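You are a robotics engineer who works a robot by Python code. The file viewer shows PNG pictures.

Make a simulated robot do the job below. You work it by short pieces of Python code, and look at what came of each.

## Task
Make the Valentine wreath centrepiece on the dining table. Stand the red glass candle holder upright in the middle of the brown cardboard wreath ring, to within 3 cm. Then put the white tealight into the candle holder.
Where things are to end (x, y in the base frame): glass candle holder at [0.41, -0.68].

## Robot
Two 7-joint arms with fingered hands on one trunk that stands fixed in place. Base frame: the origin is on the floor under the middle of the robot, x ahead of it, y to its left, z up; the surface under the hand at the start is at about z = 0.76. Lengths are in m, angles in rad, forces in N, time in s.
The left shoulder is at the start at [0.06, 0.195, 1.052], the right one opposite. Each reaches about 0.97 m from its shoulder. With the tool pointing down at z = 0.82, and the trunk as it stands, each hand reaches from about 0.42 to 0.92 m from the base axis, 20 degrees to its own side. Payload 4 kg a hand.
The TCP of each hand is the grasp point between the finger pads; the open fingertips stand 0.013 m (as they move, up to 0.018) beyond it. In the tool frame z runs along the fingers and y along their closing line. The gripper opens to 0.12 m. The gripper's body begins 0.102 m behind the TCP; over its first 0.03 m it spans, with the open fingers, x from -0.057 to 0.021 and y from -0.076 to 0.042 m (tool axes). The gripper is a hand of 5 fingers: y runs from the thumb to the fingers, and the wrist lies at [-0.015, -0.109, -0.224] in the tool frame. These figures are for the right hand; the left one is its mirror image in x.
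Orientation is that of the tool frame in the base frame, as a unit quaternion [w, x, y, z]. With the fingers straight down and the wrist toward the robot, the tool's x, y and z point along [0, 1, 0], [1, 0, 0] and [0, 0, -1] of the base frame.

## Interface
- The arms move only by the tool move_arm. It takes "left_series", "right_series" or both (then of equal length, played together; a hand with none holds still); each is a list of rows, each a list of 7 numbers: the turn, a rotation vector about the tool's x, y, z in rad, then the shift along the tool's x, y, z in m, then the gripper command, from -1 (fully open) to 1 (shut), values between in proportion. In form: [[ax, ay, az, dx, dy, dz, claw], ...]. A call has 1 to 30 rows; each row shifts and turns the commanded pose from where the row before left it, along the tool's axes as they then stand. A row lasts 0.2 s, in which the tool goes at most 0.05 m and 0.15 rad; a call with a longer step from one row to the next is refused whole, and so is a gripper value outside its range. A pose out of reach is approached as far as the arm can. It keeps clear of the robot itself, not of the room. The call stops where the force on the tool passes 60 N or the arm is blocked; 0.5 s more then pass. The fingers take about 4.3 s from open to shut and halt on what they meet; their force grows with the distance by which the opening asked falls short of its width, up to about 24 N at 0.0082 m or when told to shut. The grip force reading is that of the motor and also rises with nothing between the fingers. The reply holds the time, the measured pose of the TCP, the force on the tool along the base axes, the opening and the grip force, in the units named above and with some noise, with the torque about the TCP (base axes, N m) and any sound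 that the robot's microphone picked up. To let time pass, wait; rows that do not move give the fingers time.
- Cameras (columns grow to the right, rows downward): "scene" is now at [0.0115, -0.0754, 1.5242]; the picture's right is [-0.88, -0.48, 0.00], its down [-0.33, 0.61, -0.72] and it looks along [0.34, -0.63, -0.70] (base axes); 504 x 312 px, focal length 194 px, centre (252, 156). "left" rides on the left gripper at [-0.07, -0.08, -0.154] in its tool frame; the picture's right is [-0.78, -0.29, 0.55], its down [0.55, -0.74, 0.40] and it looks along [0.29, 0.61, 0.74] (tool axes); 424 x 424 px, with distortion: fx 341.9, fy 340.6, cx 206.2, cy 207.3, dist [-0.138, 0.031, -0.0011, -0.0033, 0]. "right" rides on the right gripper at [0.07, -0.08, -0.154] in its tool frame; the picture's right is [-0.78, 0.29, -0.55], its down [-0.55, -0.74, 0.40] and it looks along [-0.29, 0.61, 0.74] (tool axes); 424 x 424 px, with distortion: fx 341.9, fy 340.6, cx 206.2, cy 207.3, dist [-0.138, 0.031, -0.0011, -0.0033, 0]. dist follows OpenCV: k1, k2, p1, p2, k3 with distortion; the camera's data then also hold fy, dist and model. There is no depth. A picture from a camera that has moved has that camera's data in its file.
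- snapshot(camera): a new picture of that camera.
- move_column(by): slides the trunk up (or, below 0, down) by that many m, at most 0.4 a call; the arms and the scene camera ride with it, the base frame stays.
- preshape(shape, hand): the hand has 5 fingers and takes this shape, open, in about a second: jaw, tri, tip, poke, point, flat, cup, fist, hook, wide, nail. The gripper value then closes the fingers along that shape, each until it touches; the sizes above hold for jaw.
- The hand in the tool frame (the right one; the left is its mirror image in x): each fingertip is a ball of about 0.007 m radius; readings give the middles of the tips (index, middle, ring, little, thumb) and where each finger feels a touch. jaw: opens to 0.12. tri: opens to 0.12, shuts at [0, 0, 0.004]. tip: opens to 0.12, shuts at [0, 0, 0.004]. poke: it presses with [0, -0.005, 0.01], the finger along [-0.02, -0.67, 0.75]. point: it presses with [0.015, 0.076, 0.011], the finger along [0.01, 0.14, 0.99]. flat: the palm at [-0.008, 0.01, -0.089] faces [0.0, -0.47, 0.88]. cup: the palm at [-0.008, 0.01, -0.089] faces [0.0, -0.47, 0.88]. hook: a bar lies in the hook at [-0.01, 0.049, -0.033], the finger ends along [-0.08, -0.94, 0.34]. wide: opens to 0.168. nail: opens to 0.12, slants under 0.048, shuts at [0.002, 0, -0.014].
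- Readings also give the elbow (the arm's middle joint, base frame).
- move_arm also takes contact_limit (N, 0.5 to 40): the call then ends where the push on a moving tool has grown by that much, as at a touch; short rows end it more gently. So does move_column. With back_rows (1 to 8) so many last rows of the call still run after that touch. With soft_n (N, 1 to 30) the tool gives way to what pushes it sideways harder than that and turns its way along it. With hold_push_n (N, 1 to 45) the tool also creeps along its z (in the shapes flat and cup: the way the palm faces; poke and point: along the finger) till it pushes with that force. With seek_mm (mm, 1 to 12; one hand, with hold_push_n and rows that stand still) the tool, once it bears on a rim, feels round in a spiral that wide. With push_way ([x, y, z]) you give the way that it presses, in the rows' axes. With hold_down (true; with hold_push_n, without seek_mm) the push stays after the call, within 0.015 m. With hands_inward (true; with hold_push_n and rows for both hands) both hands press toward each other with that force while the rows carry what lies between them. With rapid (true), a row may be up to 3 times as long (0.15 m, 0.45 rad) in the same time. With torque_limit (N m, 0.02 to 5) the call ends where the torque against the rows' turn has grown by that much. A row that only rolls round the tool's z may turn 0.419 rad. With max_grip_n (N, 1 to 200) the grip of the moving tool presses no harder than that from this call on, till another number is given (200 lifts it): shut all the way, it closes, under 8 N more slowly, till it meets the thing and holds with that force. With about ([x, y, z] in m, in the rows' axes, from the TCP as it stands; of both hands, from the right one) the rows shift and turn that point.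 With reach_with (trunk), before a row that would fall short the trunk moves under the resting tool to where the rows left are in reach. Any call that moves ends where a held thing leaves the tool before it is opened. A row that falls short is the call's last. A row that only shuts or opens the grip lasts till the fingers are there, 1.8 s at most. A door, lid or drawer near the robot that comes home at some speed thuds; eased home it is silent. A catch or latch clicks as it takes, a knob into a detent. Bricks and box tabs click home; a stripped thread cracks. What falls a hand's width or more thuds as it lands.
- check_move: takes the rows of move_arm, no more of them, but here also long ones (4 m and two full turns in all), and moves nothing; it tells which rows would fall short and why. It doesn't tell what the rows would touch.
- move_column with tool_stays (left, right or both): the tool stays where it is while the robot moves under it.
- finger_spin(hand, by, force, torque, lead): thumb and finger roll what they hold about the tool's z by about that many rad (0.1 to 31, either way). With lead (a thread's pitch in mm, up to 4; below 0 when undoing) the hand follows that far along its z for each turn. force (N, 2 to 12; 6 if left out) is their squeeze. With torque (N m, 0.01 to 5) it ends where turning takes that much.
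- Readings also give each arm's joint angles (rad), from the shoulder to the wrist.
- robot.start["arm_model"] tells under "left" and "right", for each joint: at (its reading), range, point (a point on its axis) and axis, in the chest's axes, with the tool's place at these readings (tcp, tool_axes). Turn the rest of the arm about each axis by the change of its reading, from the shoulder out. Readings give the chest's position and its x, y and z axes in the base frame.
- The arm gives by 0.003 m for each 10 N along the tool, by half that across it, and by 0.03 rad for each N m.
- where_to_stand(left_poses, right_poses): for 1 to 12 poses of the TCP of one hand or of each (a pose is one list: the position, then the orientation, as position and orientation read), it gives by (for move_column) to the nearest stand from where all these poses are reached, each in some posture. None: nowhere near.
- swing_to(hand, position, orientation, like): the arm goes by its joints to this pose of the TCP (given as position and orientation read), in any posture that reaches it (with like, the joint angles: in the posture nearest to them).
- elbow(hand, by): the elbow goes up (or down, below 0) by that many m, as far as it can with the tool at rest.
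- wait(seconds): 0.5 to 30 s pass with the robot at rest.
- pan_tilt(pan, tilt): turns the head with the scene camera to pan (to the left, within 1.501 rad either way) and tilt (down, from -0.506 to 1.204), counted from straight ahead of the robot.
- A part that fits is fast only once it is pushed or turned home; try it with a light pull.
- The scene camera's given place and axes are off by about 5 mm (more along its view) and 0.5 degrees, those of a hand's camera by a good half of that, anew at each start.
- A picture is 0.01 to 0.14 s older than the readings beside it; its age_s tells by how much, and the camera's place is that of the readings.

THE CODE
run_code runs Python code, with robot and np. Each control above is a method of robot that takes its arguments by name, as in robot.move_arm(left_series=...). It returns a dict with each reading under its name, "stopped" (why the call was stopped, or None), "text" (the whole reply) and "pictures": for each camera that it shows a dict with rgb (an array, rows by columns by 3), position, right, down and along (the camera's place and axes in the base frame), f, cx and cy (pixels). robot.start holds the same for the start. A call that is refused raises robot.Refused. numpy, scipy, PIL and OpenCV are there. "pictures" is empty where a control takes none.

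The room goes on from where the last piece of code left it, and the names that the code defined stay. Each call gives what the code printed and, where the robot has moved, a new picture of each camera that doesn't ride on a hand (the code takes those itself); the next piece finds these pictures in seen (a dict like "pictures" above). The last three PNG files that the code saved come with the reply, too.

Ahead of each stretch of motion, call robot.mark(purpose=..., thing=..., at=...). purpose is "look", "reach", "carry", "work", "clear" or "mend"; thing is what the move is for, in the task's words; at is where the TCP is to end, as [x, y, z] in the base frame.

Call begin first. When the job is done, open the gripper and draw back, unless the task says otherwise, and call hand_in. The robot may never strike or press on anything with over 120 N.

Request:
begin()

```text
The code runs in /workdir/runs/start0.
time_s: 0.0
left_position: [0.4705, 0.2987, 1.0825]
left_orientation: [-0.001, 0.707, 0.707, -0.001]
left_contact_force: [0.1, 0.0, -0.4]
left_moment: [0.02, 0.03, 0.02]
left_gripper_width: 0.1196
left_finger_force: 0.0
left_shape: jaw
left_fingertips: [[-0.0051, 0.0671, 0.004], [0.0103, 0.0665, 0.005], [0.0277, 0.0689, 0.0001], [0.0426, 0.0694, -0.0178], [0.0006, -0.0669, 0.0022]]
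left_joint angles: [-0.243, -0.279, -0.131, 2.255, -0.684, 0.625, 0.442]
left_elbow: [0.0026, 0.3314, 1.3746]
right_position: [0.4065, -0.4999, 1.1298]
right_orientation: [0.0, 0.707, 0.707, 0.0]
right_contact_force: [0.4, 0.3, 0.3]
right_moment: [0.02, 0.0, 0.0]
right_gripper_width: 0.1196
right_finger_force: 0.0
right_shape: jaw
right_fingertips: [[0.0062, 0.0673, 0.0053], [-0.0107, 0.0663, 0.0052], [-0.0286, 0.0683, 0.0002], [-0.0434, 0.069, -0.0182], [0.0002, -0.0664, 0.0022]]
right_joint angles: [0.637, -0.246, 0.122, 1.787, 0.108, 0.88, -0.663]
right_elbow: [0.0234, -0.2836, 1.3946]
trunk travel left (down, up): [-0.474, 0.116]
chest position: [0.0004, 0.0003, 1.051]
chest axes: [[1.0, 0.0, -0.0006], [0.0, 1.0, 0.0002], [0.0006, -0.0002, 1.0]]
head pan, tilt: [-1.075, 0.77]
at 0 s; pictures: scene
```

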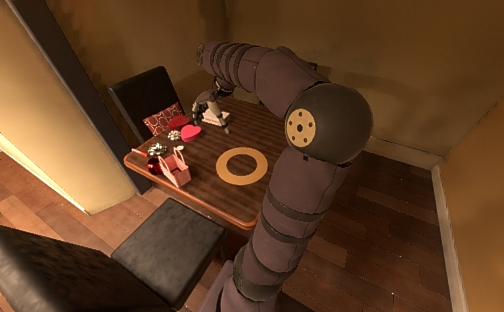

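```python
from PIL import Image
import cv2
print(robot.start.keys())
p=robot.start['pictures']['scene']
print({k:v for k,v in p.items() if k!='rgb'})
def save(rgb,name,box=None,s=3):
    im=Image.fromarray(rgb)
    if box: im=im.crop(box)
    im=im.resize((int(im.width*s),int(im.height*s)),Image.LANCZOS); im.save(name)
save(p['rgb'],'a.png',(110,70,290,230),6)
r=robot.snapshot(camera='right'); pr=r['pictures']['right']; print({k:v for k,v in pr.items() if k!='rgb'})
save(pr['rgb'],'b.png',None,2.4)
r=robot.snapshot(camera='left'); save(r['pictures']['left']['rgb'],'c.png',None,2)
print(robot.start['arm_model'])
```

```text
dict_keys(['stopped', 'text', 'time_s', 'left_position', 'left_orientation', 'left_contact_force', 'left_moment', 'left_gripper_width', 'left_finger_force', 'left_shape', 'left_fingertips', 'left_joint angles', 'left_elbow', 'right_position', 'right_orientation', 'right_contact_force', 'right_moment', 'right_gripper_width', 'right_finger_force', 'right_shape', 'right_fingertips', 'right_joint angles', 'right_elbow', 'trunk travel left (down, up)', 'chest position', 'chest axes', 'head pan, tilt', 'pictures', 'arm_model'])
{'position': array([ 0.0115, -0.0754,  1.5242]), 'right': array([-8.798e-01, -4.753e-01,  4.000e-04]), 'down': array([-0.3311,  0.6123, -0.718 ]), 'along': array([ 0.341 , -0.6318, -0.6961]), 'f': 194.2, 'cx': 252.0, 'cy': 156.0, 'age_s': 0.029}
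{'position': array([ 0.3267, -0.4296,  1.2832]), 'right': array([ 0.2919, -0.7854,  0.5459]), 'down': array([-0.7346, -0.5497, -0.3979]), 'along': array([ 0.6126, -0.2848, -0.7373]), 'f': 341.9, 'cx': 206.2, 'cy': 207.3, 'fy': 340.6, 'dist': array([-0.138 ,  0.031 , -0.0011, -0.0033,  0.    ]), 'model': 'radial', 'age_s': 0.041}
{'left': {'at': [-0.2433, -0.27925, -0.13055, 2.25479, -0.68347, 0.62465, 0.44192], 'range': [[-2.25147, 2.25147], [-1.46608, 2.05949], [-2.56563, 2.56563], [0.03491, 2.56563], [-2.86234, 2.86234], [-2.00713, 2.00713], [-3.00197, 3.00197]], 'point': [[0.0594, 0.1379, -0.1558], [0.0594, 0.1949, 0.0003], [0.031, 0.2363, 0.0933], [0.0009, 0.3329, 0.3213], [0.1189, 0.316, 0.3167], [0.3601, 0.3145, 0.2542], [0.4022, 0.3145, 0.1983]], 'axis': [[-0.0006, 0.3431, 0.9393], [0.241, 0.9116, -0.3329], [0.2681, -0.3922, -0.88], [0.1175, 0.9199, -0.3742], [-0.9105, 0.2502, 0.3292], [0.3415, 0.904, 0.2573], [-0.6022, 0.0003, 0.7983]], 'slides': [False, False, False, False, False, False, False], 'tcp': [0.4688, 0.2994, 0.0306], 'tool_axes': [[0.0001, 1.0, -0.0003], [1.0, -0.0001, 0.0005], [0.0005, -0.0003, -1.0]]}, 'right': {'at': [0.63722, -0.24557, 0.12217, 1.78722, 0.10751, 0.8793, -0.66323], 'range': [[-2.25147, 2.25147], [-1.46608, 2.05949], [-2.56563, 2.56563], [0.03491, 2.56563], [-2.86234, 2.86234], [-2.00713, 2.00713], [-3.00197, 3.00197]], 'point': [[0.0594, -0.1374, -0.1558], [0.0594, -0.1944, 0.0004], [0.0386, -0.2151, 0.1019], [0.0222, -0.2835, 0.3413], [0.1201, -0.3487, 0.3609], [0.2972, -0.5139, 0.3024], [0.3393, -0.5139, 0.2466]], 'axis': [[0.0006, 0.3427, -0.9395], [0.5948, 0.7551, 0.2758], [-0.196, -0.1965, 0.9607], [0.4954, 0.8257, 0.2699], [0.8686, -0.4743, -0.1432], [0.4915, 0.7881, 0.3706], [0.6023, -0.0003, -0.7983]], 'slides': [False, False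, False, False, False, False, False], 'tcp': [0.4059, -0.499, 0.0788], 'tool_axes': [[0.0, 1.0, -0.0004], [1.0, 0.0, 0.0006], [0.0006, -0.0004, -1.0]]}}
at 0 s; pictures: a.png, b.png, c.png
```

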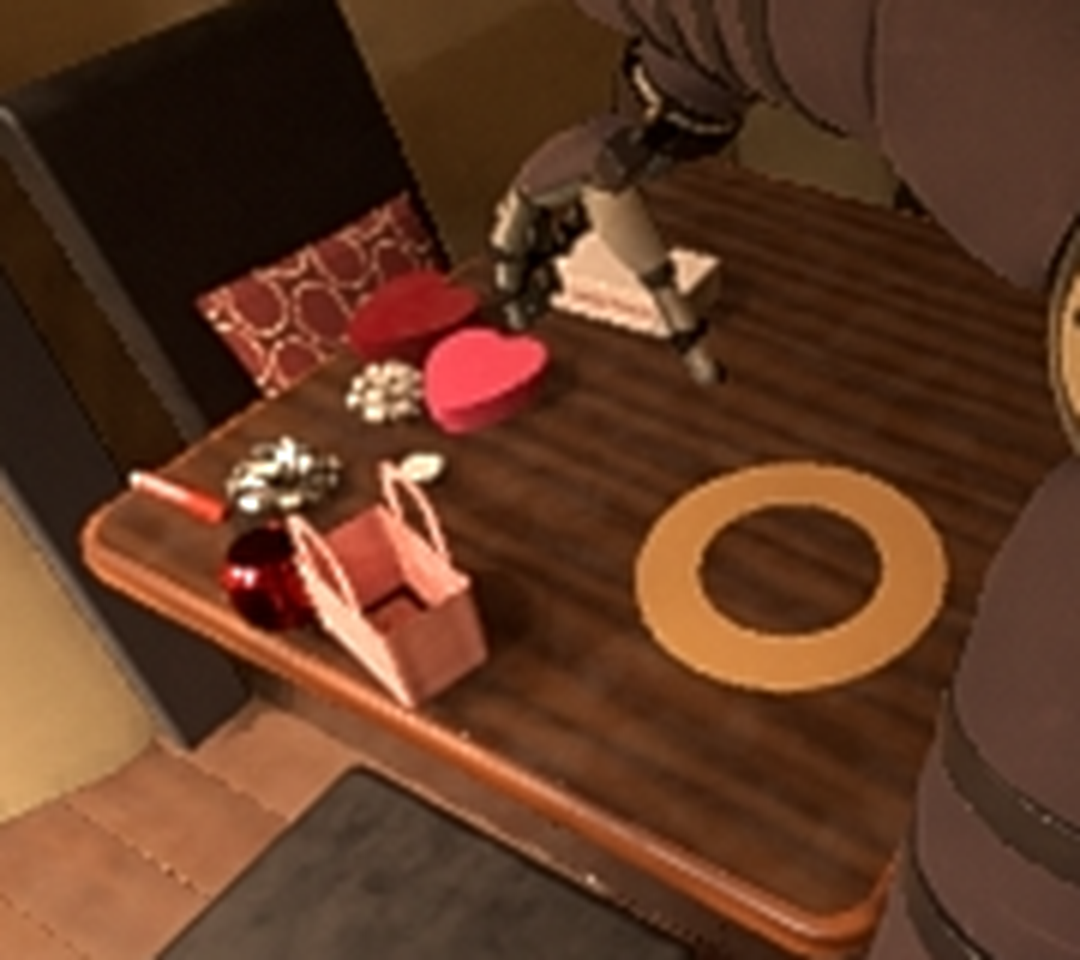

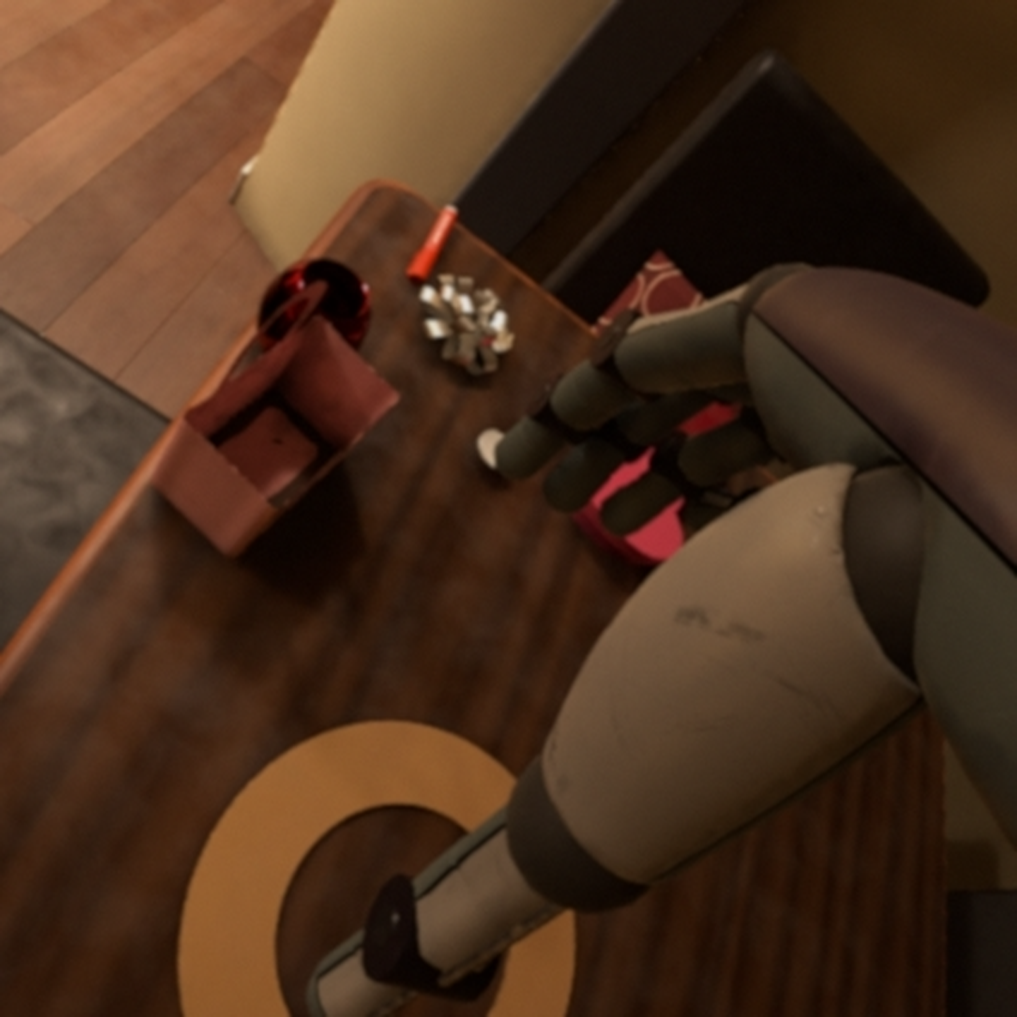

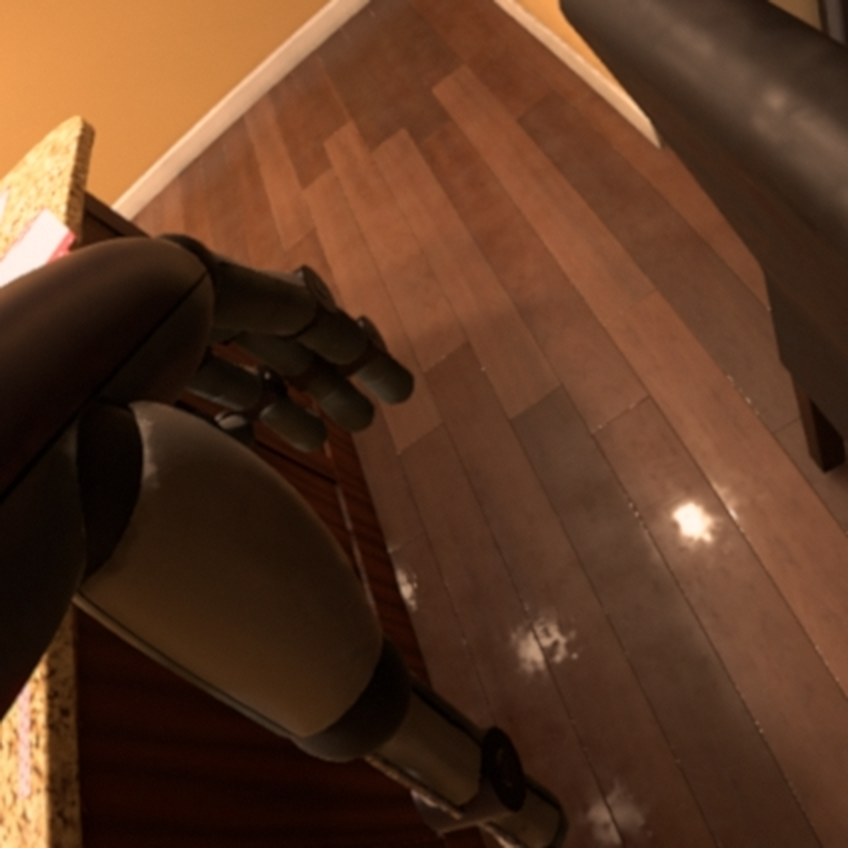

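```python
from scipy.spatial.transform import Rotation as Rot
def ray(p,u,v):
    if 'dist' in p:
        K=np.array([[p['f'],0,p['cx']],[0,p['fy'],p['cy']],[0,0,1]])
        x,y=cv2.undistortPoints(np.array([[[u,v]]],float),K,np.array(p['dist']))[0,0]
    else: x,y=(u-p['cx'])/p['f'],(v-p['cy'])/p['f']
    d=np.array(p['along'])+x*np.array(p['right'])+y*np.array(p['down'])
    return np.array(p['position']),d/np.linalg.norm(d)
def onz(p,u,v,z):
    o,d=ray(p,u,v); return o+d*(z-o[2])/d[2]
def proj(p,X):
    X=np.atleast_2d(X)-np.array(p['position'])
    c=np.stack([X@p['right'],X@p['down'],X@p['along']],1)
    if 'dist' in p:
        K=np.array([[p['f'],0,p['cx']],[0,p['fy'],p['cy']],[0,0,1]])
        return cv2.projectPoints(c,np.zeros(3),np.zeros(3),K,np.array(p['dist']))[0][:,0]
    return np.stack([p['cx']+p['f']*c[:,0]/c[:,2],p['cy']+p['f']*c[:,1]/c[:,2]],1)
def tri(*obs):
    A=np.zeros((3,3));b=np.zeros(3);R=[]
    for p,u,v in obs:
        o,d=ray(p,u,v);M=np.eye(3)-np.outer(d,d);A+=M;b+=M@o;R.append((o,M))
    X=np.linalg.solve(A,b); return X,[round(float(np.linalg.norm(M@(X-o))),4) for o,M in R]
np.set_printoptions(precision=4,suppress=True)
S0=p;R0=pr
# average of several frames to cut noise
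def avg(cam,n=6):
    ps=[robot.snapshot(camera=cam)['pictures'][cam] for i in range(n)]
    q=dict(ps[-1]); q['rgb']=np.mean([x['rgb'].astype(float) for x in ps],0).round().astype(np.uint8); return q
S0=avg('scene');R0=avg('right')
def gam(rgb,g=0.6): return (255*(rgb/255.)**g).astype(np.uint8)
save(gam(S0['rgb'],.7),'a.png',(130,130,200,195),15)
save(gam(R0['rgb'],.6),'b.png',(55,80,225,245),6)
s=lambda x,y:(110+x/6-.5,70+y/6-.5)
h=lambda x,y:(x/2.4-.5,y/2.4-.5)
print('ring',onz(S0,*s(791,572),.76))
for nm,a,b in [('tealight',s(421,465),h(494,448)),('bag corner',s(470,585),h(230,553)),('pen',s(222,513),h(415,275)),('pen2',s(135,478),h(451,209)),('holder',s(275,578),h(315,312)),('bow',s(284,479),h(466,326))]:
    print(nm,tri((S0,*a),(R0,*b)),onz(S0,*a,.76),onz(R0,*b,.76))
```

```text
ring [ 0.404  -0.6813  0.76  ]
tealight (array([ 0.7487, -0.592 ,  0.817 ]), [0.0055, 0.0055]) [ 0.8    -0.6323  0.76  ] [ 0.8085 -0.6118  0.76  ]
bag corner (array([ 0.5254, -0.4523,  0.8967]), [0.0075, 0.0075]) [ 0.6472 -0.5318  0.76  ] [ 0.5859 -0.4652  0.76  ]
pen (array([ 0.8698, -0.4677,  0.8062]), [0.0049, 0.0049]) [ 0.917  -0.4911  0.76  ] [ 0.9305 -0.4715  0.76  ]
pen2 (array([ 0.9772, -0.4622,  0.8064]), [0.0042, 0.0042]) [ 1.0322 -0.485   0.76  ] [ 1.0484 -0.4658  0.76  ]
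holder (array([ 0.7398, -0.4204,  0.8325]), [0.0061, 0.0061]) [ 0.8065 -0.4553  0.76  ] [ 0.8159 -0.4178  0.76  ]
bow (array([ 0.8611, -0.5286,  0.8023]), [0.0049, 0.0049]) [ 0.903  -0.5532  0.76  ] [ 0.9161 -0.5378  0.76  ]
at 0 s; pictures: a.png, b.png
```

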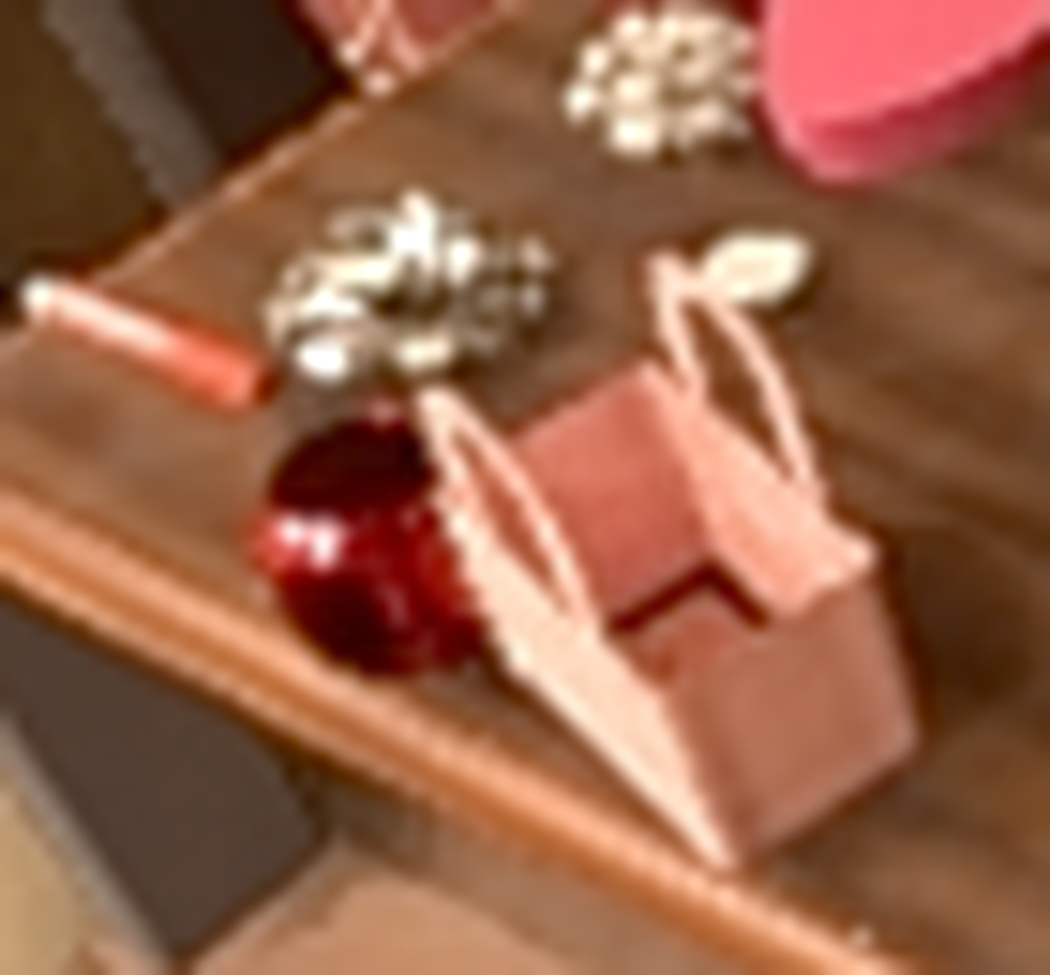

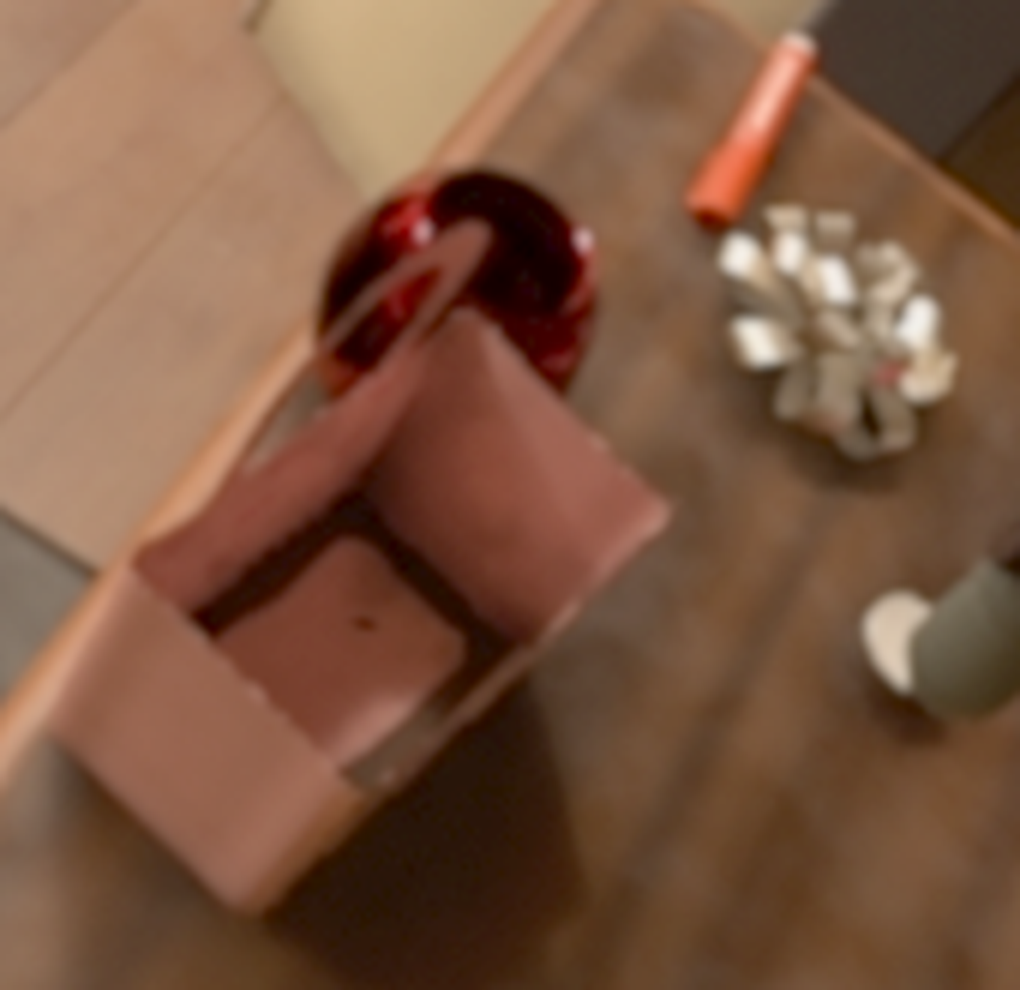

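```python
from scipy.optimize import least_squares
from scipy.ndimage import map_coordinates
def ringfit(p,c0,z,r0,w=0.02,sign=1):
    g=p['rgb'][:,:,0].astype(float)-p['rgb'][:,:,2]*1.0
    pts=[]
    for a in np.linspace(0,2*np.pi,120,endpoint=False):
        rs=np.linspace(r0-w,r0+w,81)
        X=np.stack([c0[0]+rs*np.cos(a),c0[1]+rs*np.sin(a),np.full_like(rs,z)],1)
        uv=proj(p,X)
        if uv.min()<1 or uv[:,0].max()>g.shape[1]-2 or uv[:,1].max()>g.shape[0]-2: continue
        v=map_coordinates(g,[uv[:,1],uv[:,0]],order=1)
        hi,lo=(v[:8].mean(),v[-8:].mean()) if sign>0 else (v[-8:].mean(),v[:8].mean())
        if hi<90 or hi-lo<35 or lo<25: continue
        m=(hi+lo)/2
        i=np.argmax(sign*(m-v)>0); pts.append(X[i,:2])
    pts=np.array(pts)
    f=least_squares(lambda q:np.linalg.norm(pts-q[:2],axis=1)-q[2],[*c0,r0],loss='soft_l1',f_scale=.001)
    return f.x,len(pts),np.median(abs(f.fun))
for z in (.74,.76,.78,.8):
    c=onz(S0,*s(791,572),z)[:2]
    k=(1.524-z)/(1.524-.76)
    print(z,'S',ringfit(S0,c,z,.145*k),ringfit(S0,c,z,.087*k,sign=-1))
    c=onz(R0,*h(388,925),z)[:2];k=(1.283-z)/(1.283-.76)
    print(z,'R',ringfit(R0,c,z,.145*k),ringfit(R0,c,z,.087*k,sign=-1))
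s2=lambda x,y:(130+x/15-.5,130+y/15-.5)
h2=lambda x,y:(55+x/6-.5,80+y/6-.5)
for nm,a,b in [('bag bot near L',s2(725,868),h2(48,722)),('bag bot near R',s2(920,750),h2(245,915)),('top near R',s2(872,548),h2(360,790)),('top far R',s2(645,362),h2(670,510)),('top near L',s2(650,690),h2(135,560)),('handle L',s2(432,392),h2(485,228)),('pen',s2(35,297),h2(798,42)),('pen',s2(255,390),h2(710,212))]:
    print(nm,tri((S0,*a),(R0,*b)),onz(S0,*a,.76),onz(R0,*b,.76))
```

```text
0.74 S (array([ 0.4174, -0.7034,  0.1445]), 120, np.float64(0.0004693830057742182)) (array([ 0.4174, -0.702 ,  0.0848]), 120, np.float64(0.00046126470112412693))
0.74 R (array([ 0.4148, -0.6946,  0.1482]), 58, np.float64(0.00024395383846488594)) (array([ 0.4157, -0.6937,  0.0885]), 61, np.float64(0.0002378973580767635))
0.76 S (array([ 0.4071, -0.6874,  0.1408]), 120, np.float64(0.0004291441608353791)) (array([ 0.4071, -0.6861,  0.0826]), 120, np.float64(0.00044792050529463695))
0.76 R (array([ 0.4115, -0.6849,  0.1428]), 57, np.float64(0.00021773666724558827)) (array([ 0.4125, -0.6839,  0.0852]), 62, np.float64(0.00027367733090732926))
0.78 S (array([ 0.3968, -0.6715,  0.1371]), 120, np.float64(0.00045330797239133414)) (array([ 0.3968, -0.6702,  0.0804]), 120, np.float64(0.0004065101248947531))
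0.78 R (array([ 0.4082, -0.6751,  0.1373]), 57, np.float64(0.00021494008784331275)) (array([ 0.4092, -0.6742,  0.0819]), 62, np.float64(0.0002191743514013897))
0.8 S (array([ 0.3865, -0.6556,  0.1334]), 120, np.float64(0.0004352301325575708)) (array([ 0.3865, -0.6543,  0.0782]), 120, np.float64(0.0003983776162969632))
0.8 R (array([ 0.405 , -0.6655,  0.1319]), 57, np.float64(0.00018555479904464045)) (array([ 0.4059, -0.6645,  0.0787]), 62, np.float64(0.00018774054318626554))
bag bot near L (array([ 0.5874, -0.3973,  0.7788]), [0.0032, 0.0032]) [ 0.5982 -0.406   0.76  ] [ 0.6005 -0.3947  0.76  ]
bag bot near R (array([ 0.5744, -0.4682,  0.7681]), [0.0044, 0.0044]) [ 0.5756 -0.4735  0.76  ] [ 0.5827 -0.4669  0.76  ]
top near R (array([ 0.5636, -0.4677,  0.8733]), [0.0049, 0.0049]) [ 0.6529 -0.5367  0.76  ] [ 0.6357 -0.476   0.76  ]
top far R (array([ 0.6862, -0.4974,  0.8733]), [0.005, 0.005]) [ 0.7954 -0.5697  0.76  ] [ 0.794  -0.5155  0.76  ]
top near L (array([ 0.5866, -0.3972,  0.867 ]), [0.0041, 0.0041]) [ 0.6743 -0.4499  0.76  ] [ 0.6592 -0.3871  0.76  ]
handle L (array([ 0.6664, -0.4179,  0.9372]), [0.0052, 0.0052]) [ 0.854  -0.5193  0.76  ] [ 0.8514 -0.4108  0.76  ]
pen (array([ 0.9806, -0.4623,  0.8041]), [0.0044, 0.0044]) [ 1.032  -0.4837  0.76  ] [ 1.0489 -0.4659  0.76  ]
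pen (array([ 0.8778, -0.47  ,  0.7975]), [0.0055, 0.0055]) [ 0.9136 -0.4882  0.76  ] [ 0.9293 -0.4732  0.76  ]
at 0 s; pictures: none, as the robot has not moved
```

```python
from scipy.spatial.transform import Slerp
from scipy.interpolate import CubicSpline, PchipInterpolator
def q2R(q): return Rot.from_quat([q[1],q[2],q[3],q[0]])
def R2q(R): q=R.as_quat(); return [float(q[3]),float(q[0]),float(q[1]),float(q[2])]
RD=Rot.from_matrix(np.array([[0,1,0],[1,0,0],[0,0,-1.]]).T)
def ori(az,lx=0,ly=0): return Rot.from_euler('z',az,degrees=True)*RD*Rot.from_euler('x',lx,degrees=True)*Rot.from_euler('y',ly,degrees=True)
def rows_from(P0,R0_,poses,claws):
    rows=[];P=np.array(P0,float);R=R0_
    for (Pn,Rn),c in zip(poses,claws):
        rows.append([*map(float,(R.inv()*Rn).as_rotvec()),*map(float,R.inv().apply(np.array(Pn)-P)),float(c)]);P=np.array(Pn);R=Rn
    return rows
def claw(w): return 1-2*w/0.12
st=robot.start
CP=np.array(st['right_position']);CR=q2R(st['right_orientation'])
for z in (.79,.8,.81): print(z,onz(R0,*h2(455,312),z),onz(S0,*s2(380,542),z))
print('tealight',onz(R0,*h2(915,642),.775),onz(S0,*s2(755,268),.775))
for nm,a in [('top near R',h2(360,790)),('top far R',h2(670,510)),('top far L',h2(465,308)),('top near L',h2(135,560))]: print(nm,onz(R0,*a,.86))
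for P,az,lx,ly in [([.775,-.42,.97],-60,0,0),([.775,-.42,.795],-60,0,0),([.775,-.42,.795],-70,0,0),([.41,-.683,.795],-60,0,0),([.795,-.61,.772],-30,0,0),([.795,-.61,.772],-30,-8,0),([.795,-.61,.772],-30,-15,0)]:
    r=robot.check_move(right_series=rows_from(CP,CR,[(P,ori(az,lx,ly))],[-1]))
    print(P,az,lx,ly,ori(az,lx,ly).apply([0,0,1]),r['text'])
print(r.keys())
```

```text
0.79 [ 0.783 -0.42   0.79 ] [ 0.7787 -0.4401  0.79  ]
0.8 [ 0.7737 -0.4202  0.8   ] [ 0.7682 -0.4352  0.8   ]
0.81 [ 0.7645 -0.4204  0.81  ] [ 0.7578 -0.4302  0.81  ]
tealight [ 0.7967 -0.6103  0.775 ] [ 0.7814 -0.6194  0.775 ]
top near R [ 0.5766 -0.4672  0.86  ]
top far R [ 0.7047 -0.4991  0.86  ]
top far L [ 0.7216 -0.4229  0.86  ]
top near L [ 0.5957 -0.3952  0.86  ]
[0.775, -0.42, 0.97] -60 0 0 [ 0.  0. -1.] every row is in reach
right fingertips at the last pose, as now bent (base frame): [[0.814, -0.474, 0.965], [0.799, -0.483, 0.965], [0.785, -0.492, 0.97], [0.772, -0.501, 0.988], [0.742, -0.361, 0.968]]
[0.775, -0.42, 0.795] -60 0 0 [ 0.  0. -1.] every row is in reach
right fingertips at the last pose, as now bent (base frame): [[0.814, -0.474, 0.79], [0.799, -0.483, 0.79], [0.785, -0.492, 0.795], [0.772, -0.501, 0.813], [0.742, -0.361, 0.793]]
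[0.775, -0.42, 0.795] -70 0 0 [ 0.  0. -1.] every row is in reach
right fingertips at the last pose, as now bent (base frame): [[0.804, -0.48, 0.79], [0.788, -0.486, 0.79], [0.772, -0.493, 0.795], [0.758, -0.499, 0.813], [0.752, -0.356, 0.793]]
[0.41, -0.683, 0.795] -60 0 0 [ 0.  0. -1.] every row is in reach
right fingertips at the last pose, as now bent (base frame): [[0.449, -0.737, 0.79], [0.434, -0.746, 0.79], [0.42, -0.755, 0.795], [0.407, -0.764, 0.813], [0.377, -0.624, 0.793]]
[0.795, -0.61, 0.772] -30 0 0 [ 0.  0. -1.] right hand would fall short: row 1 (row 1: the arm is stretched; short by 0.024 m and 0.017 rad; no clear posture reaches the last pose from here; it does with the tool turned by [-0.262, -0.454, 0.0] rad about the base axes; with reach_with the robot looks for a place from which the rows are in reach)
right fingertips at the last pose, as now bent (base frame): [[0.856, -0.638, 0.767], [0.848, -0.652, 0.767], [0.84, -0.668, 0.772], [0.833, -0.681, 0.79], [0.737, -0.576, 0.77]]
[0.795, -0.61, 0.772] -30 -8 0 [ 0.1205 -0.0696 -0.9903] every row is in reach
right fingertips at the last pose, as now bent (base frame): [[0.856, -0.638, 0.777], [0.848, -0.652, 0.777], [0.839, -0.667, 0.782], [0.831, -0.68, 0.8], [0.738, -0.576, 0.761]]
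[0.795, -0.61, 0.772] -30 -15 0 [ 0.2241 -0.1294 -0.9659] every row is in reach
right fingertips at the last pose, as now bent (base frame): [[0.855, -0.637, 0.785], [0.847, -0.652, 0.785], [0.838, -0.667, 0.79], [0.827, -0.678, 0.808], [0.74, -0.577, 0.753]]
dict_keys(['stopped', 'text', 'every row is in reach', 'right fingertips at the last pose, as now bent (base frame)', 'pictures'])
at 0 s; pictures: scene
```

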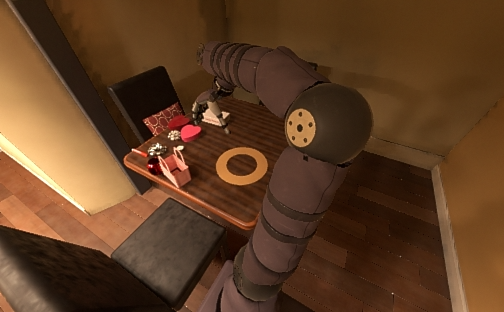

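```python
def bez(ctrl,t):
    c=[np.array(x,float) for x in ctrl]
    while len(c)>1: c=[(1-t)*a+t*b for a,b in zip(c[:-1],c[1:])]
    return c[0]
def path(ctrl,Ra,Rb,n,r0=0.,r1=1.):
    ts=np.linspace(0,1,400);pts=np.array([bez(ctrl,t) for t in ts])
    L=np.r_[0,np.cumsum(np.linalg.norm(np.diff(pts,axis=0),axis=1))]
    u=np.arange(1,n+1)/n; e=0.25*u+0.75*(3*u**2-2*u**3)
    sl=Slerp([0,1],Rot.concatenate([Ra,Rb]))
    out=[]
    for x in e:
        P=np.array([np.interp(x*L[-1],L,pts[:,k]) for k in range(3)])
        out.append((P,sl(float(np.clip((x-r0)/(r1-r0),0,1)))))
    return out
def show(r):
    for k in r:
        if k.startswith('right_') or k in('stopped','time_s','chest position') or 'sound' in k: print(k,r[k])
    ex=[k for k in r if k not in robot.start and not k.startswith('right_')]
    for k in ex: print('EXTRA',k,r[k])
def go(poses,claws,**kw):
    global CP,CR,last
    if np.isscalar(claws): claws=[claws]*len(poses)
    rows=rows_from(CP,CR,poses,claws)
    r=robot.move_arm(right_series=rows,**kw); last=r
    CP,CR=np.array(poses[-1][0]),poses[-1][1]
    print('err',np.array(r['right_position'])-CP,(q2R(r['right_orientation'])*CR.inv()).as_rotvec())
    if r['stopped']: CP,CR=np.array(r['right_position']),q2R(r['right_orientation'])
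    show(r); return r
G=[.775,-.42,.94]
ps=path([CP,[.62,-.455,1.13],[.775,-.42,1.09],G],CR,ori(-62),15,0,.9)
ck=robot.check_move(right_series=rows_from(CP,CR,ps,[-1]*15)); print(ck['text'])
if 'every row is in reach' in ck['text']:
    robot.mark(purpose='reach',thing='red glass candle holder',at=G)
    r=go(ps,-1)
    R1=avg('right'); save(gam(R1['rgb'],.7),'a.png',None,2.4)
```

```text
every row is in reach
right fingertips at the last pose, as now bent (base frame): [[0.812, -0.476, 0.935], [0.797, -0.484, 0.935], [0.782, -0.492, 0.94], [0.769, -0.5, 0.958], [0.744, -0.36, 0.938]]
err [ 0.0017 -0.0012  0.0007] [-0.0058 -0.0015 -0.0016]
stopped None
time_s 3.6
right_position [0.7767, -0.4212, 0.9407]
right_orientation [0.003, 0.97, 0.241, 0.0]
right_contact_force [0.5, 0.4, 0.4]
right_moment [0.02, -0.01, -0.01]
right_gripper_width 0.1197
right_finger_force 0.1
right_shape jaw
right_fingertips [[0.0062, 0.0673, 0.0053], [-0.0107, 0.0663, 0.0052], [-0.0286, 0.0683, 0.0002], [-0.0434, 0.069, -0.0182], [0.0002, -0.0664, 0.0022]]
right_joint angles [0.251, 0.867, 0.293, 1.121, -1.312, 1.103, 1.541]
right_elbow [0.3459, -0.3206, 1.2176]
chest position [0.0021, -0.0, 1.0514]
EXTRA right joints allow a turn about the tool's z of [0.349, -1.745]
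at 4 s; pictures: scene, a.png
```

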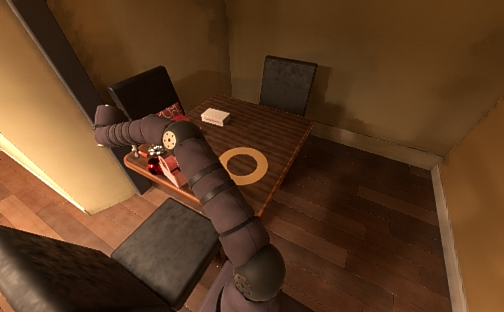

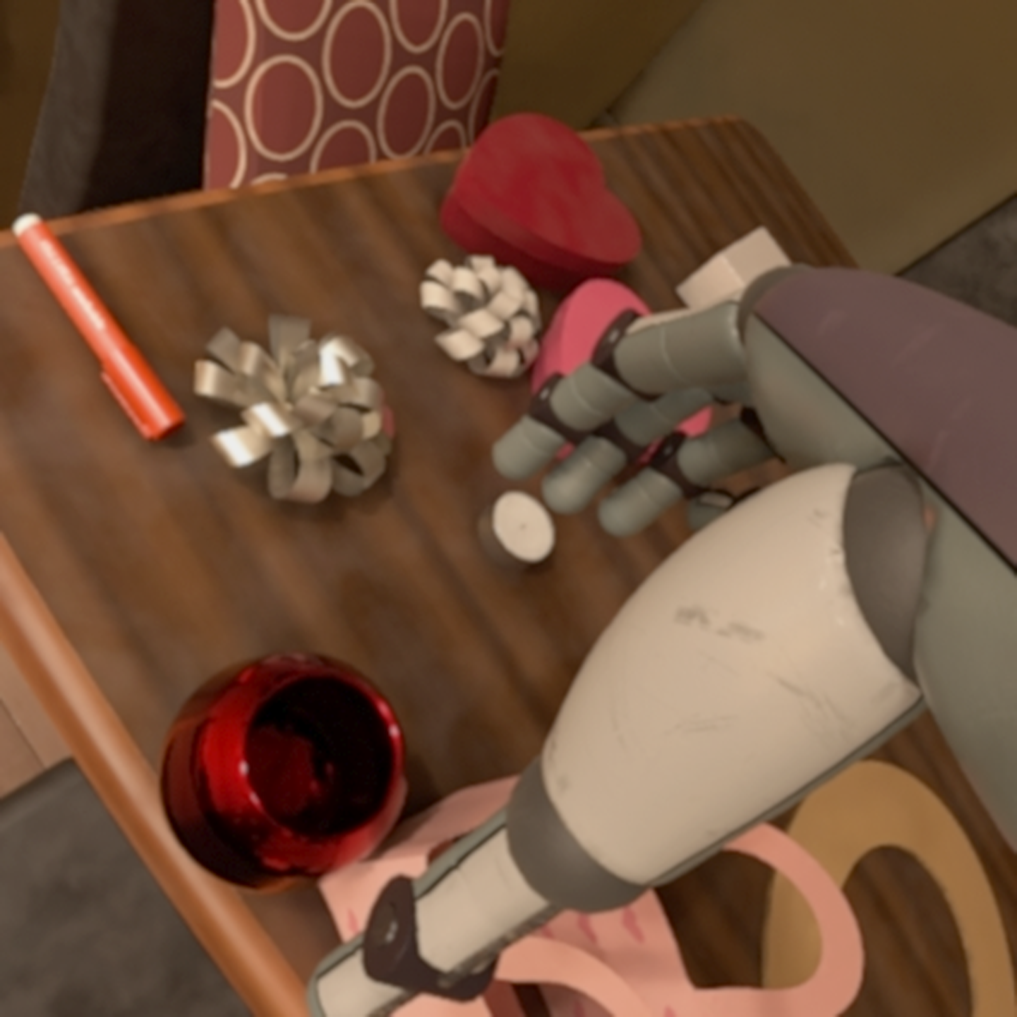

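```python
print({k:v for k,v in R1.items() if k!='rgb'})
save(gam(R1['rgb'],.55),'a.png',(55,260,185,390),8)
save(gam(R1['rgb'],.7),'b.png',(185,190,245,250),14)
save(gam(R0['rgb'],.55),'c.png',(100,100,165,165),14)
```

```text
{'position': array([ 0.8013, -0.3178,  1.093 ]), 'right': array([-0.5568, -0.6228,  0.5496]), 'down': array([-0.83  ,  0.3905, -0.3983]), 'along': array([ 0.0334, -0.6779, -0.7343]), 'f': 341.9, 'cx': 206.2, 'cy': 207.3, 'fy': 340.6, 'dist': array([-0.138 ,  0.031 , -0.0011, -0.0033,  0.    ]), 'model': 'radial', 'age_s': 0.025}
at 4 s; pictures: a.png, b.png, c.png
```

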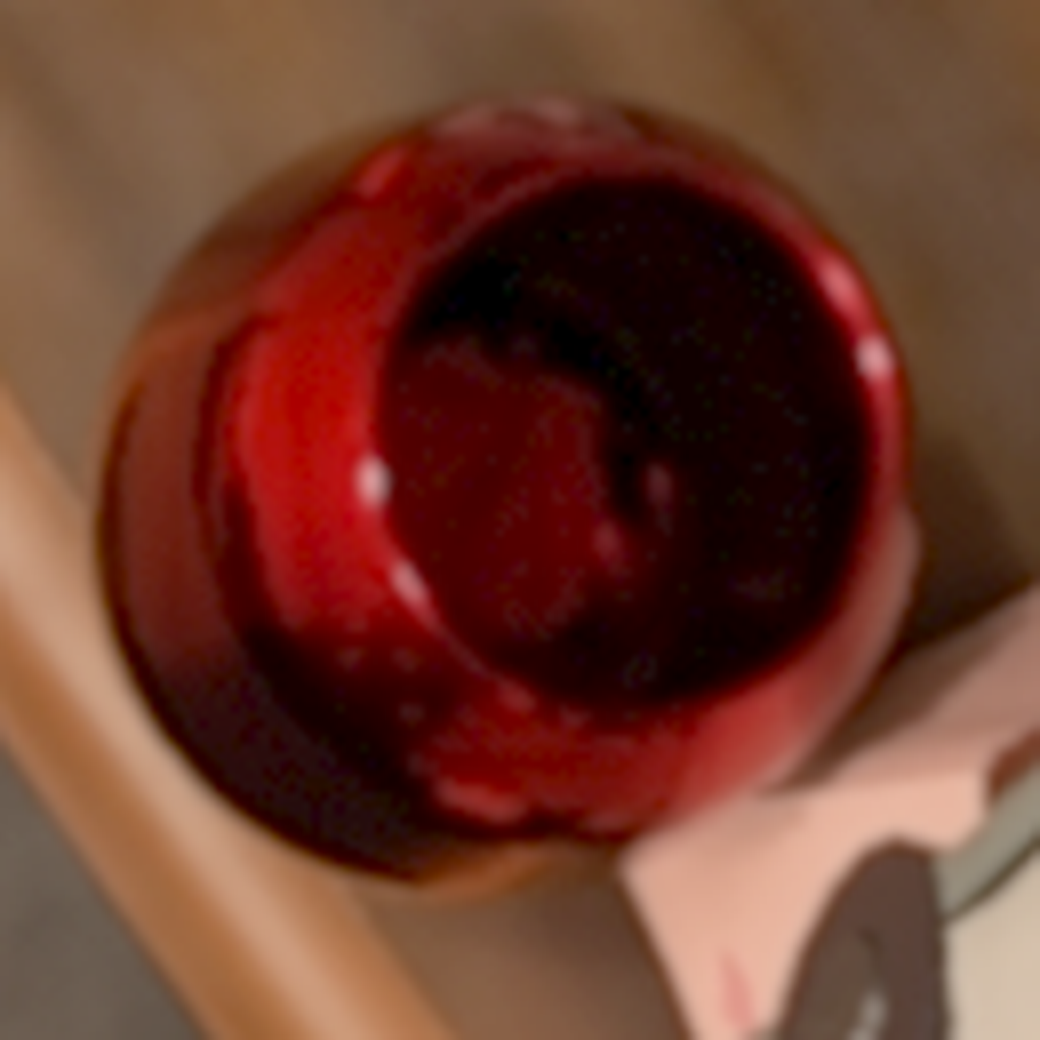

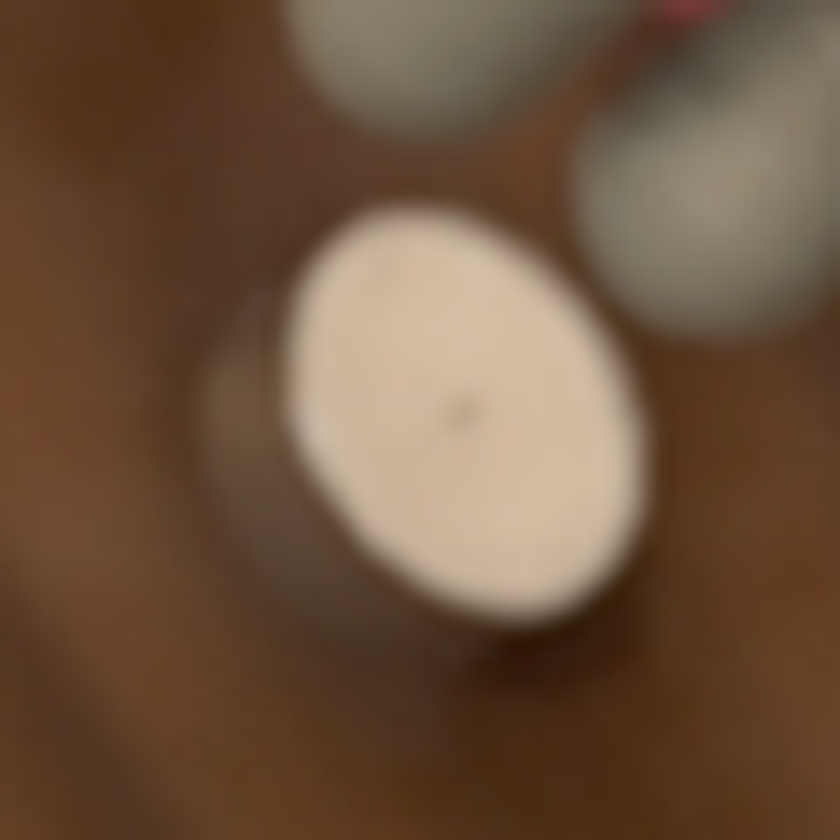

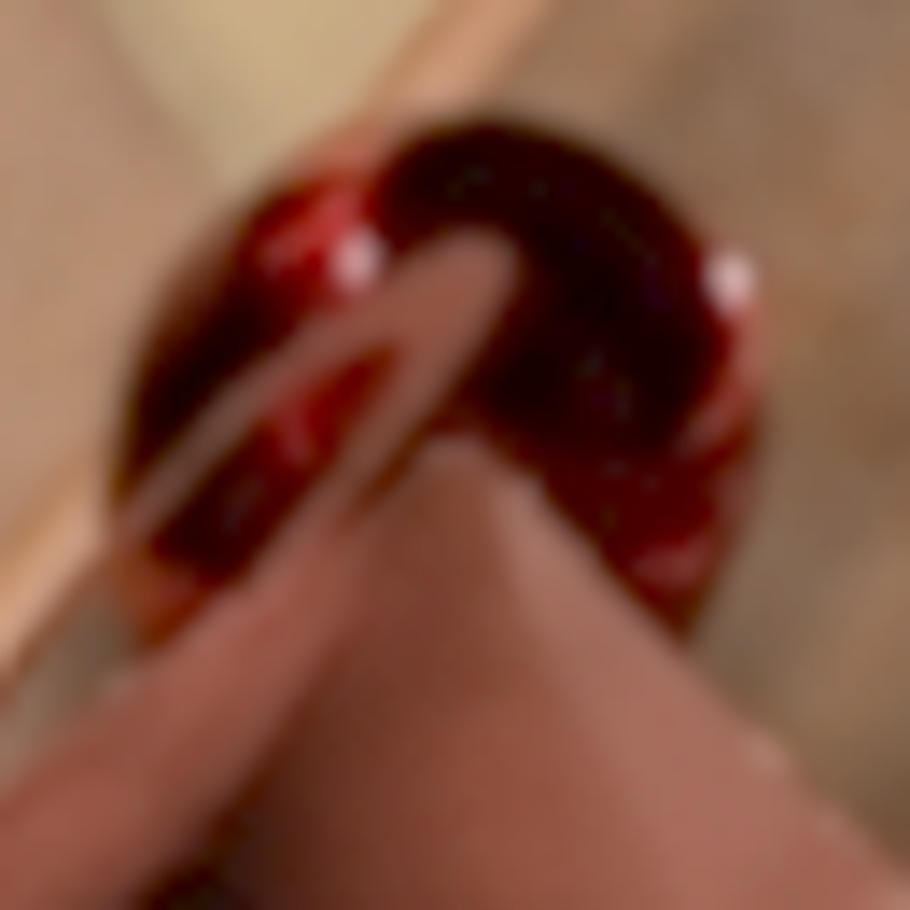

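```python
a1=lambda x,y:(55+x/8-.5,260+y/8-.5)
b1=lambda x,y:(185+x/14-.5,190+y/14-.5)
c0=lambda x,y:(100+x/14-.5,100+y/14-.5)
sil1=[a1(*x) for x in [(95,530),(115,380),(200,230),(350,120),(520,88),(700,125),(915,570),(870,705),(780,790),(450,903),(300,848),(180,750),(120,640)]]
sil0=[c0(*x) for x in [(108,480),(135,340),(200,235),(290,155),(765,420),(745,540),(695,640),(115,590)]]
obs=[(R1,u) for u in sil1]+[(R0,u) for u in sil0]
rays=[ray(p_,*u) for p_,u in obs]
f=least_squares(lambda q:[np.linalg.norm(np.cross(q[:3]-o,d))-q[3] for o,d in rays],[.775,-.42,.8,.044]);print('sphere',f.x,f.fun)
def circfit(obs,x0):
    rays=[ray(p_,*u) for p_,u in obs]
    f=least_squares(lambda q:[np.linalg.norm((o+d*(q[2]-o[2])/d[2])[:2]-q[:2])-q[3] for o,d in rays],x0);return f.x,f.fun
rim1=[a1(*x) for x in [(385,400),(420,285),(510,210),(630,178),(750,215),(830,320),(868,450),(845,580),(770,670),(650,710),(530,683),(440,605),(395,500)]]
rim0=[c0(*x) for x in [(378,200),(410,145),(490,125),(600,165),(690,260),(722,350),(690,420),(620,450),(530,432)]]
print('rim',circfit([(R1,u) for u in rim1]+[(R0,u) for u in rim0],[.775,-.42,.83,.03]))
tl1=[b1(*x) for x in [(285,370),(310,265),(410,205),(520,245),(610,345),(648,470),(615,570),(530,620),(420,585),(330,495)]]
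tl0=[h2(*x) for x in [(863,630),(875,602),(903,590),(928,602),(878,668),(905,692)]]
print('tealight',circfit([(R1,u) for u in tl1]+[(R0,u) for u in tl0],[.795,-.61,.776,.019]))
for nm,a,b in [('pen tip',h(27,222),h2(798,42)),('pen cap',h(166,428),h2(710,214)),('bag far L',h(319,880),h2(465,308))]:
    print(nm,tri((R1,*a),(R0,*b)))
for z in (.755,.76,.765,.77):
    print(z,ringfit(R1,[.41,-.683],z,.142),ringfit(R0,[.41,-.683],z,.142))
print('floor of holder', [ (z,onz(R1,*a1(480,500),z)) for z in (.77,.78,.79,.8)])
```

```text
sphere [ 0.7707 -0.4238  0.805   0.0425] [-0.0015 -0.0004  0.001   0.0021  0.0024  0.0032  0.0018  0.0016 -0.001
 -0.0028 -0.0038 -0.0031 -0.0025  0.0029  0.0014  0.0008  0.0016 -0.0021
 -0.0037 -0.0036  0.0056]
rim (array([ 0.7714, -0.4235,  0.8414,  0.0245]), array([-0.0004,  0.0013,  0.0017,  0.0029,  0.0033,  0.0016,  0.0013,
        0.001 ,  0.0002, -0.001 , -0.0017, -0.0018, -0.0016,  0.002 ,
        0.0025,  0.0013, -0.0018, -0.0046, -0.0036, -0.0025, -0.0006,
        0.0004]))
tealight (array([ 0.7943, -0.613 ,  0.778 ,  0.0209]), array([-0.0015, -0.0005,  0.0009,  0.0007,  0.0002, -0.0003, -0.0016,
       -0.0021, -0.0031, -0.0027,  0.0039,  0.0023,  0.0015, -0.0014,
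        0.0027,  0.001 ]))
pen tip (array([ 1.0266, -0.4662,  0.7782]), [0.0022, 0.0022])
pen cap (array([ 0.9163, -0.4742,  0.7723]), [0.002, 0.002])
bag far L (array([ 0.7427, -0.4139,  0.8324]), [0.0092, 0.0092])
0.755 (array([ 0.359 , -0.6806,  0.1876]), 25, np.float64(0.0010904113460241949)) (array([ 0.4123, -0.6875,  0.1441]), 55, np.float64(0.00016437800491508892))
0.76 (array([ 0.4041, -0.6913,  0.1453]), 30, np.float64(0.0008197019679097861)) (array([ 0.4115, -0.6852,  0.1428]), 55, np.float64(0.0002004812119288102))
0.765 (array([ 0.4034, -0.6812,  0.1499]), 23, np.float64(0.001112214026663505)) (array([ 0.4106, -0.6828,  0.1415]), 56, np.float64(0.0001728161752743429))
0.77 (array([ 0.4122, -0.6784,  0.1443]), 23, np.float64(0.0010066658640591752)) (array([ 0.4099, -0.6802,  0.1401]), 56, np.float64(0.00020139176587480323))
floor of holder [(0.77, array([ 0.7695, -0.4353,  0.77  ])), (0.78, array([ 0.7705, -0.4317,  0.78  ])), (0.79, array([ 0.7715, -0.4281,  0.79  ])), (0.8, array([ 0.7725, -0.4244,  0.8   ]))]
at 4 s; pictures: none, as the robot has not moved
```

```python
from PIL import ImageDraw
def overlay(p_,pts,name,box=None,s=2.4,g=.7,circles=()):
    im=Image.fromarray(gam(p_['rgb'],g)); ox,oy=(box[0],box[1]) if box else (0,0)
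    if box: im=im.crop(box)
    im=im.resize((int(im.width*s),int(im.height*s)),Image.LANCZOS); d=ImageDraw.Draw(im)
    for X,rad in pts:
        u,v=proj(p_,X)[0]; r_=rad*p_['f']/np.linalg.norm(np.array(X)-p_['position'])*s
        u=(u+.5-ox)*s;v=(v+.5-oy)*s; d.ellipse([u-r_,v-r_,u+r_,v+r_],outline=(0,255,0))
    for c,rad in circles:
        a=np.linspace(0,2*np.pi,80);uv=proj(p_,np.array(c)+rad*np.stack([np.cos(a),np.sin(a),0*a],1))
        d.line([((u+.5-ox)*s,(v+.5-oy)*s) for u,v in uv],fill=(0,255,255))
    im.save(name)
def tips(r): return np.array(r['right_position'])+q2R(r['right_orientation']).apply(np.array(r['right_fingertips']))
overlay(R1,[(t,.007) for t in tips(last)],'a.png',(110,150,330,424),4)
for z in (.83,.835,.84):
    P=np.array([onz(R1,*u,z) for u in rim1]); f=least_squares(lambda q:np.linalg.norm(P[:,:2]-q[:2],axis=1)-q[2],[.77,-.42,.025])
    P=np.array([onz(R0,*u,z) for u in rim0]); g=least_squares(lambda q:np.linalg.norm(P[:,:2]-q[:2],axis=1)-q[2],[.77,-.42,.025]);print(z,f.x,g.x)
for z in (.772,.776,.78):
    P=np.array([onz(R1,*u,z) for u in tl1]); f=least_squares(lambda q:np.linalg.norm(P[:,:2]-q[:2],axis=1)-q[2],[.79,-.61,.02])
    P=np.array([onz(R0,*u,z) for u in tl0]); g=least_squares(lambda q:np.linalg.norm(P[:,:2]-q[:2],axis=1)-.02,[.79,-.61]);print(z,f.x,g.x)
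for z in (.795,.8,.805):
    for pp,ss in ((R1,sil1),(R0,sil0)):
        rays=[ray(pp,*u) for u in ss]
        f=least_squares(lambda q:[np.linalg.norm(np.cross(np.r_[q[:2],z]-o,d))-q[2] for o,d in rays],[.775,-.42,.044]);print('sph',z,f.x,abs(f.fun).max())
print('bag corner',onz(R1,*h(319,880),.86),onz(R1,*h(319,880),.76))
```

```text
0.83 [ 0.771  -0.4305  0.0262] [ 0.7808 -0.4204  0.0247]
0.835 [ 0.7715 -0.4283  0.0257] [ 0.7758 -0.4205  0.0245]
0.84 [ 0.7721 -0.4262  0.0252] [ 0.7708 -0.4206  0.0242]
0.772 [ 0.7952 -0.6202  0.0203] [ 0.7982 -0.6104]
0.776 [ 0.7952 -0.6164  0.0201] [ 0.7946 -0.6092]
0.78 [ 0.7953 -0.6127  0.0198] [ 0.7909 -0.608 ]
sph 0.795 [ 0.7708 -0.431   0.0444] 0.0011570958479808144
sph 0.795 [ 0.7762 -0.4214  0.0431] 0.002163288180444596
sph 0.8 [ 0.7713 -0.4291  0.0436] 0.001137681480615986
sph 0.8 [ 0.7716 -0.4215  0.0426] 0.002141134682704618
sph 0.805 [ 0.7718 -0.4272  0.0429] 0.0011182671124506452
sph 0.805 [ 0.767  -0.4216  0.0422] 0.002118979260521535
bag corner [ 0.747  -0.3955  0.86  ] [ 0.7238 -0.4288  0.76  ]
at 4 s; pictures: a.png
```

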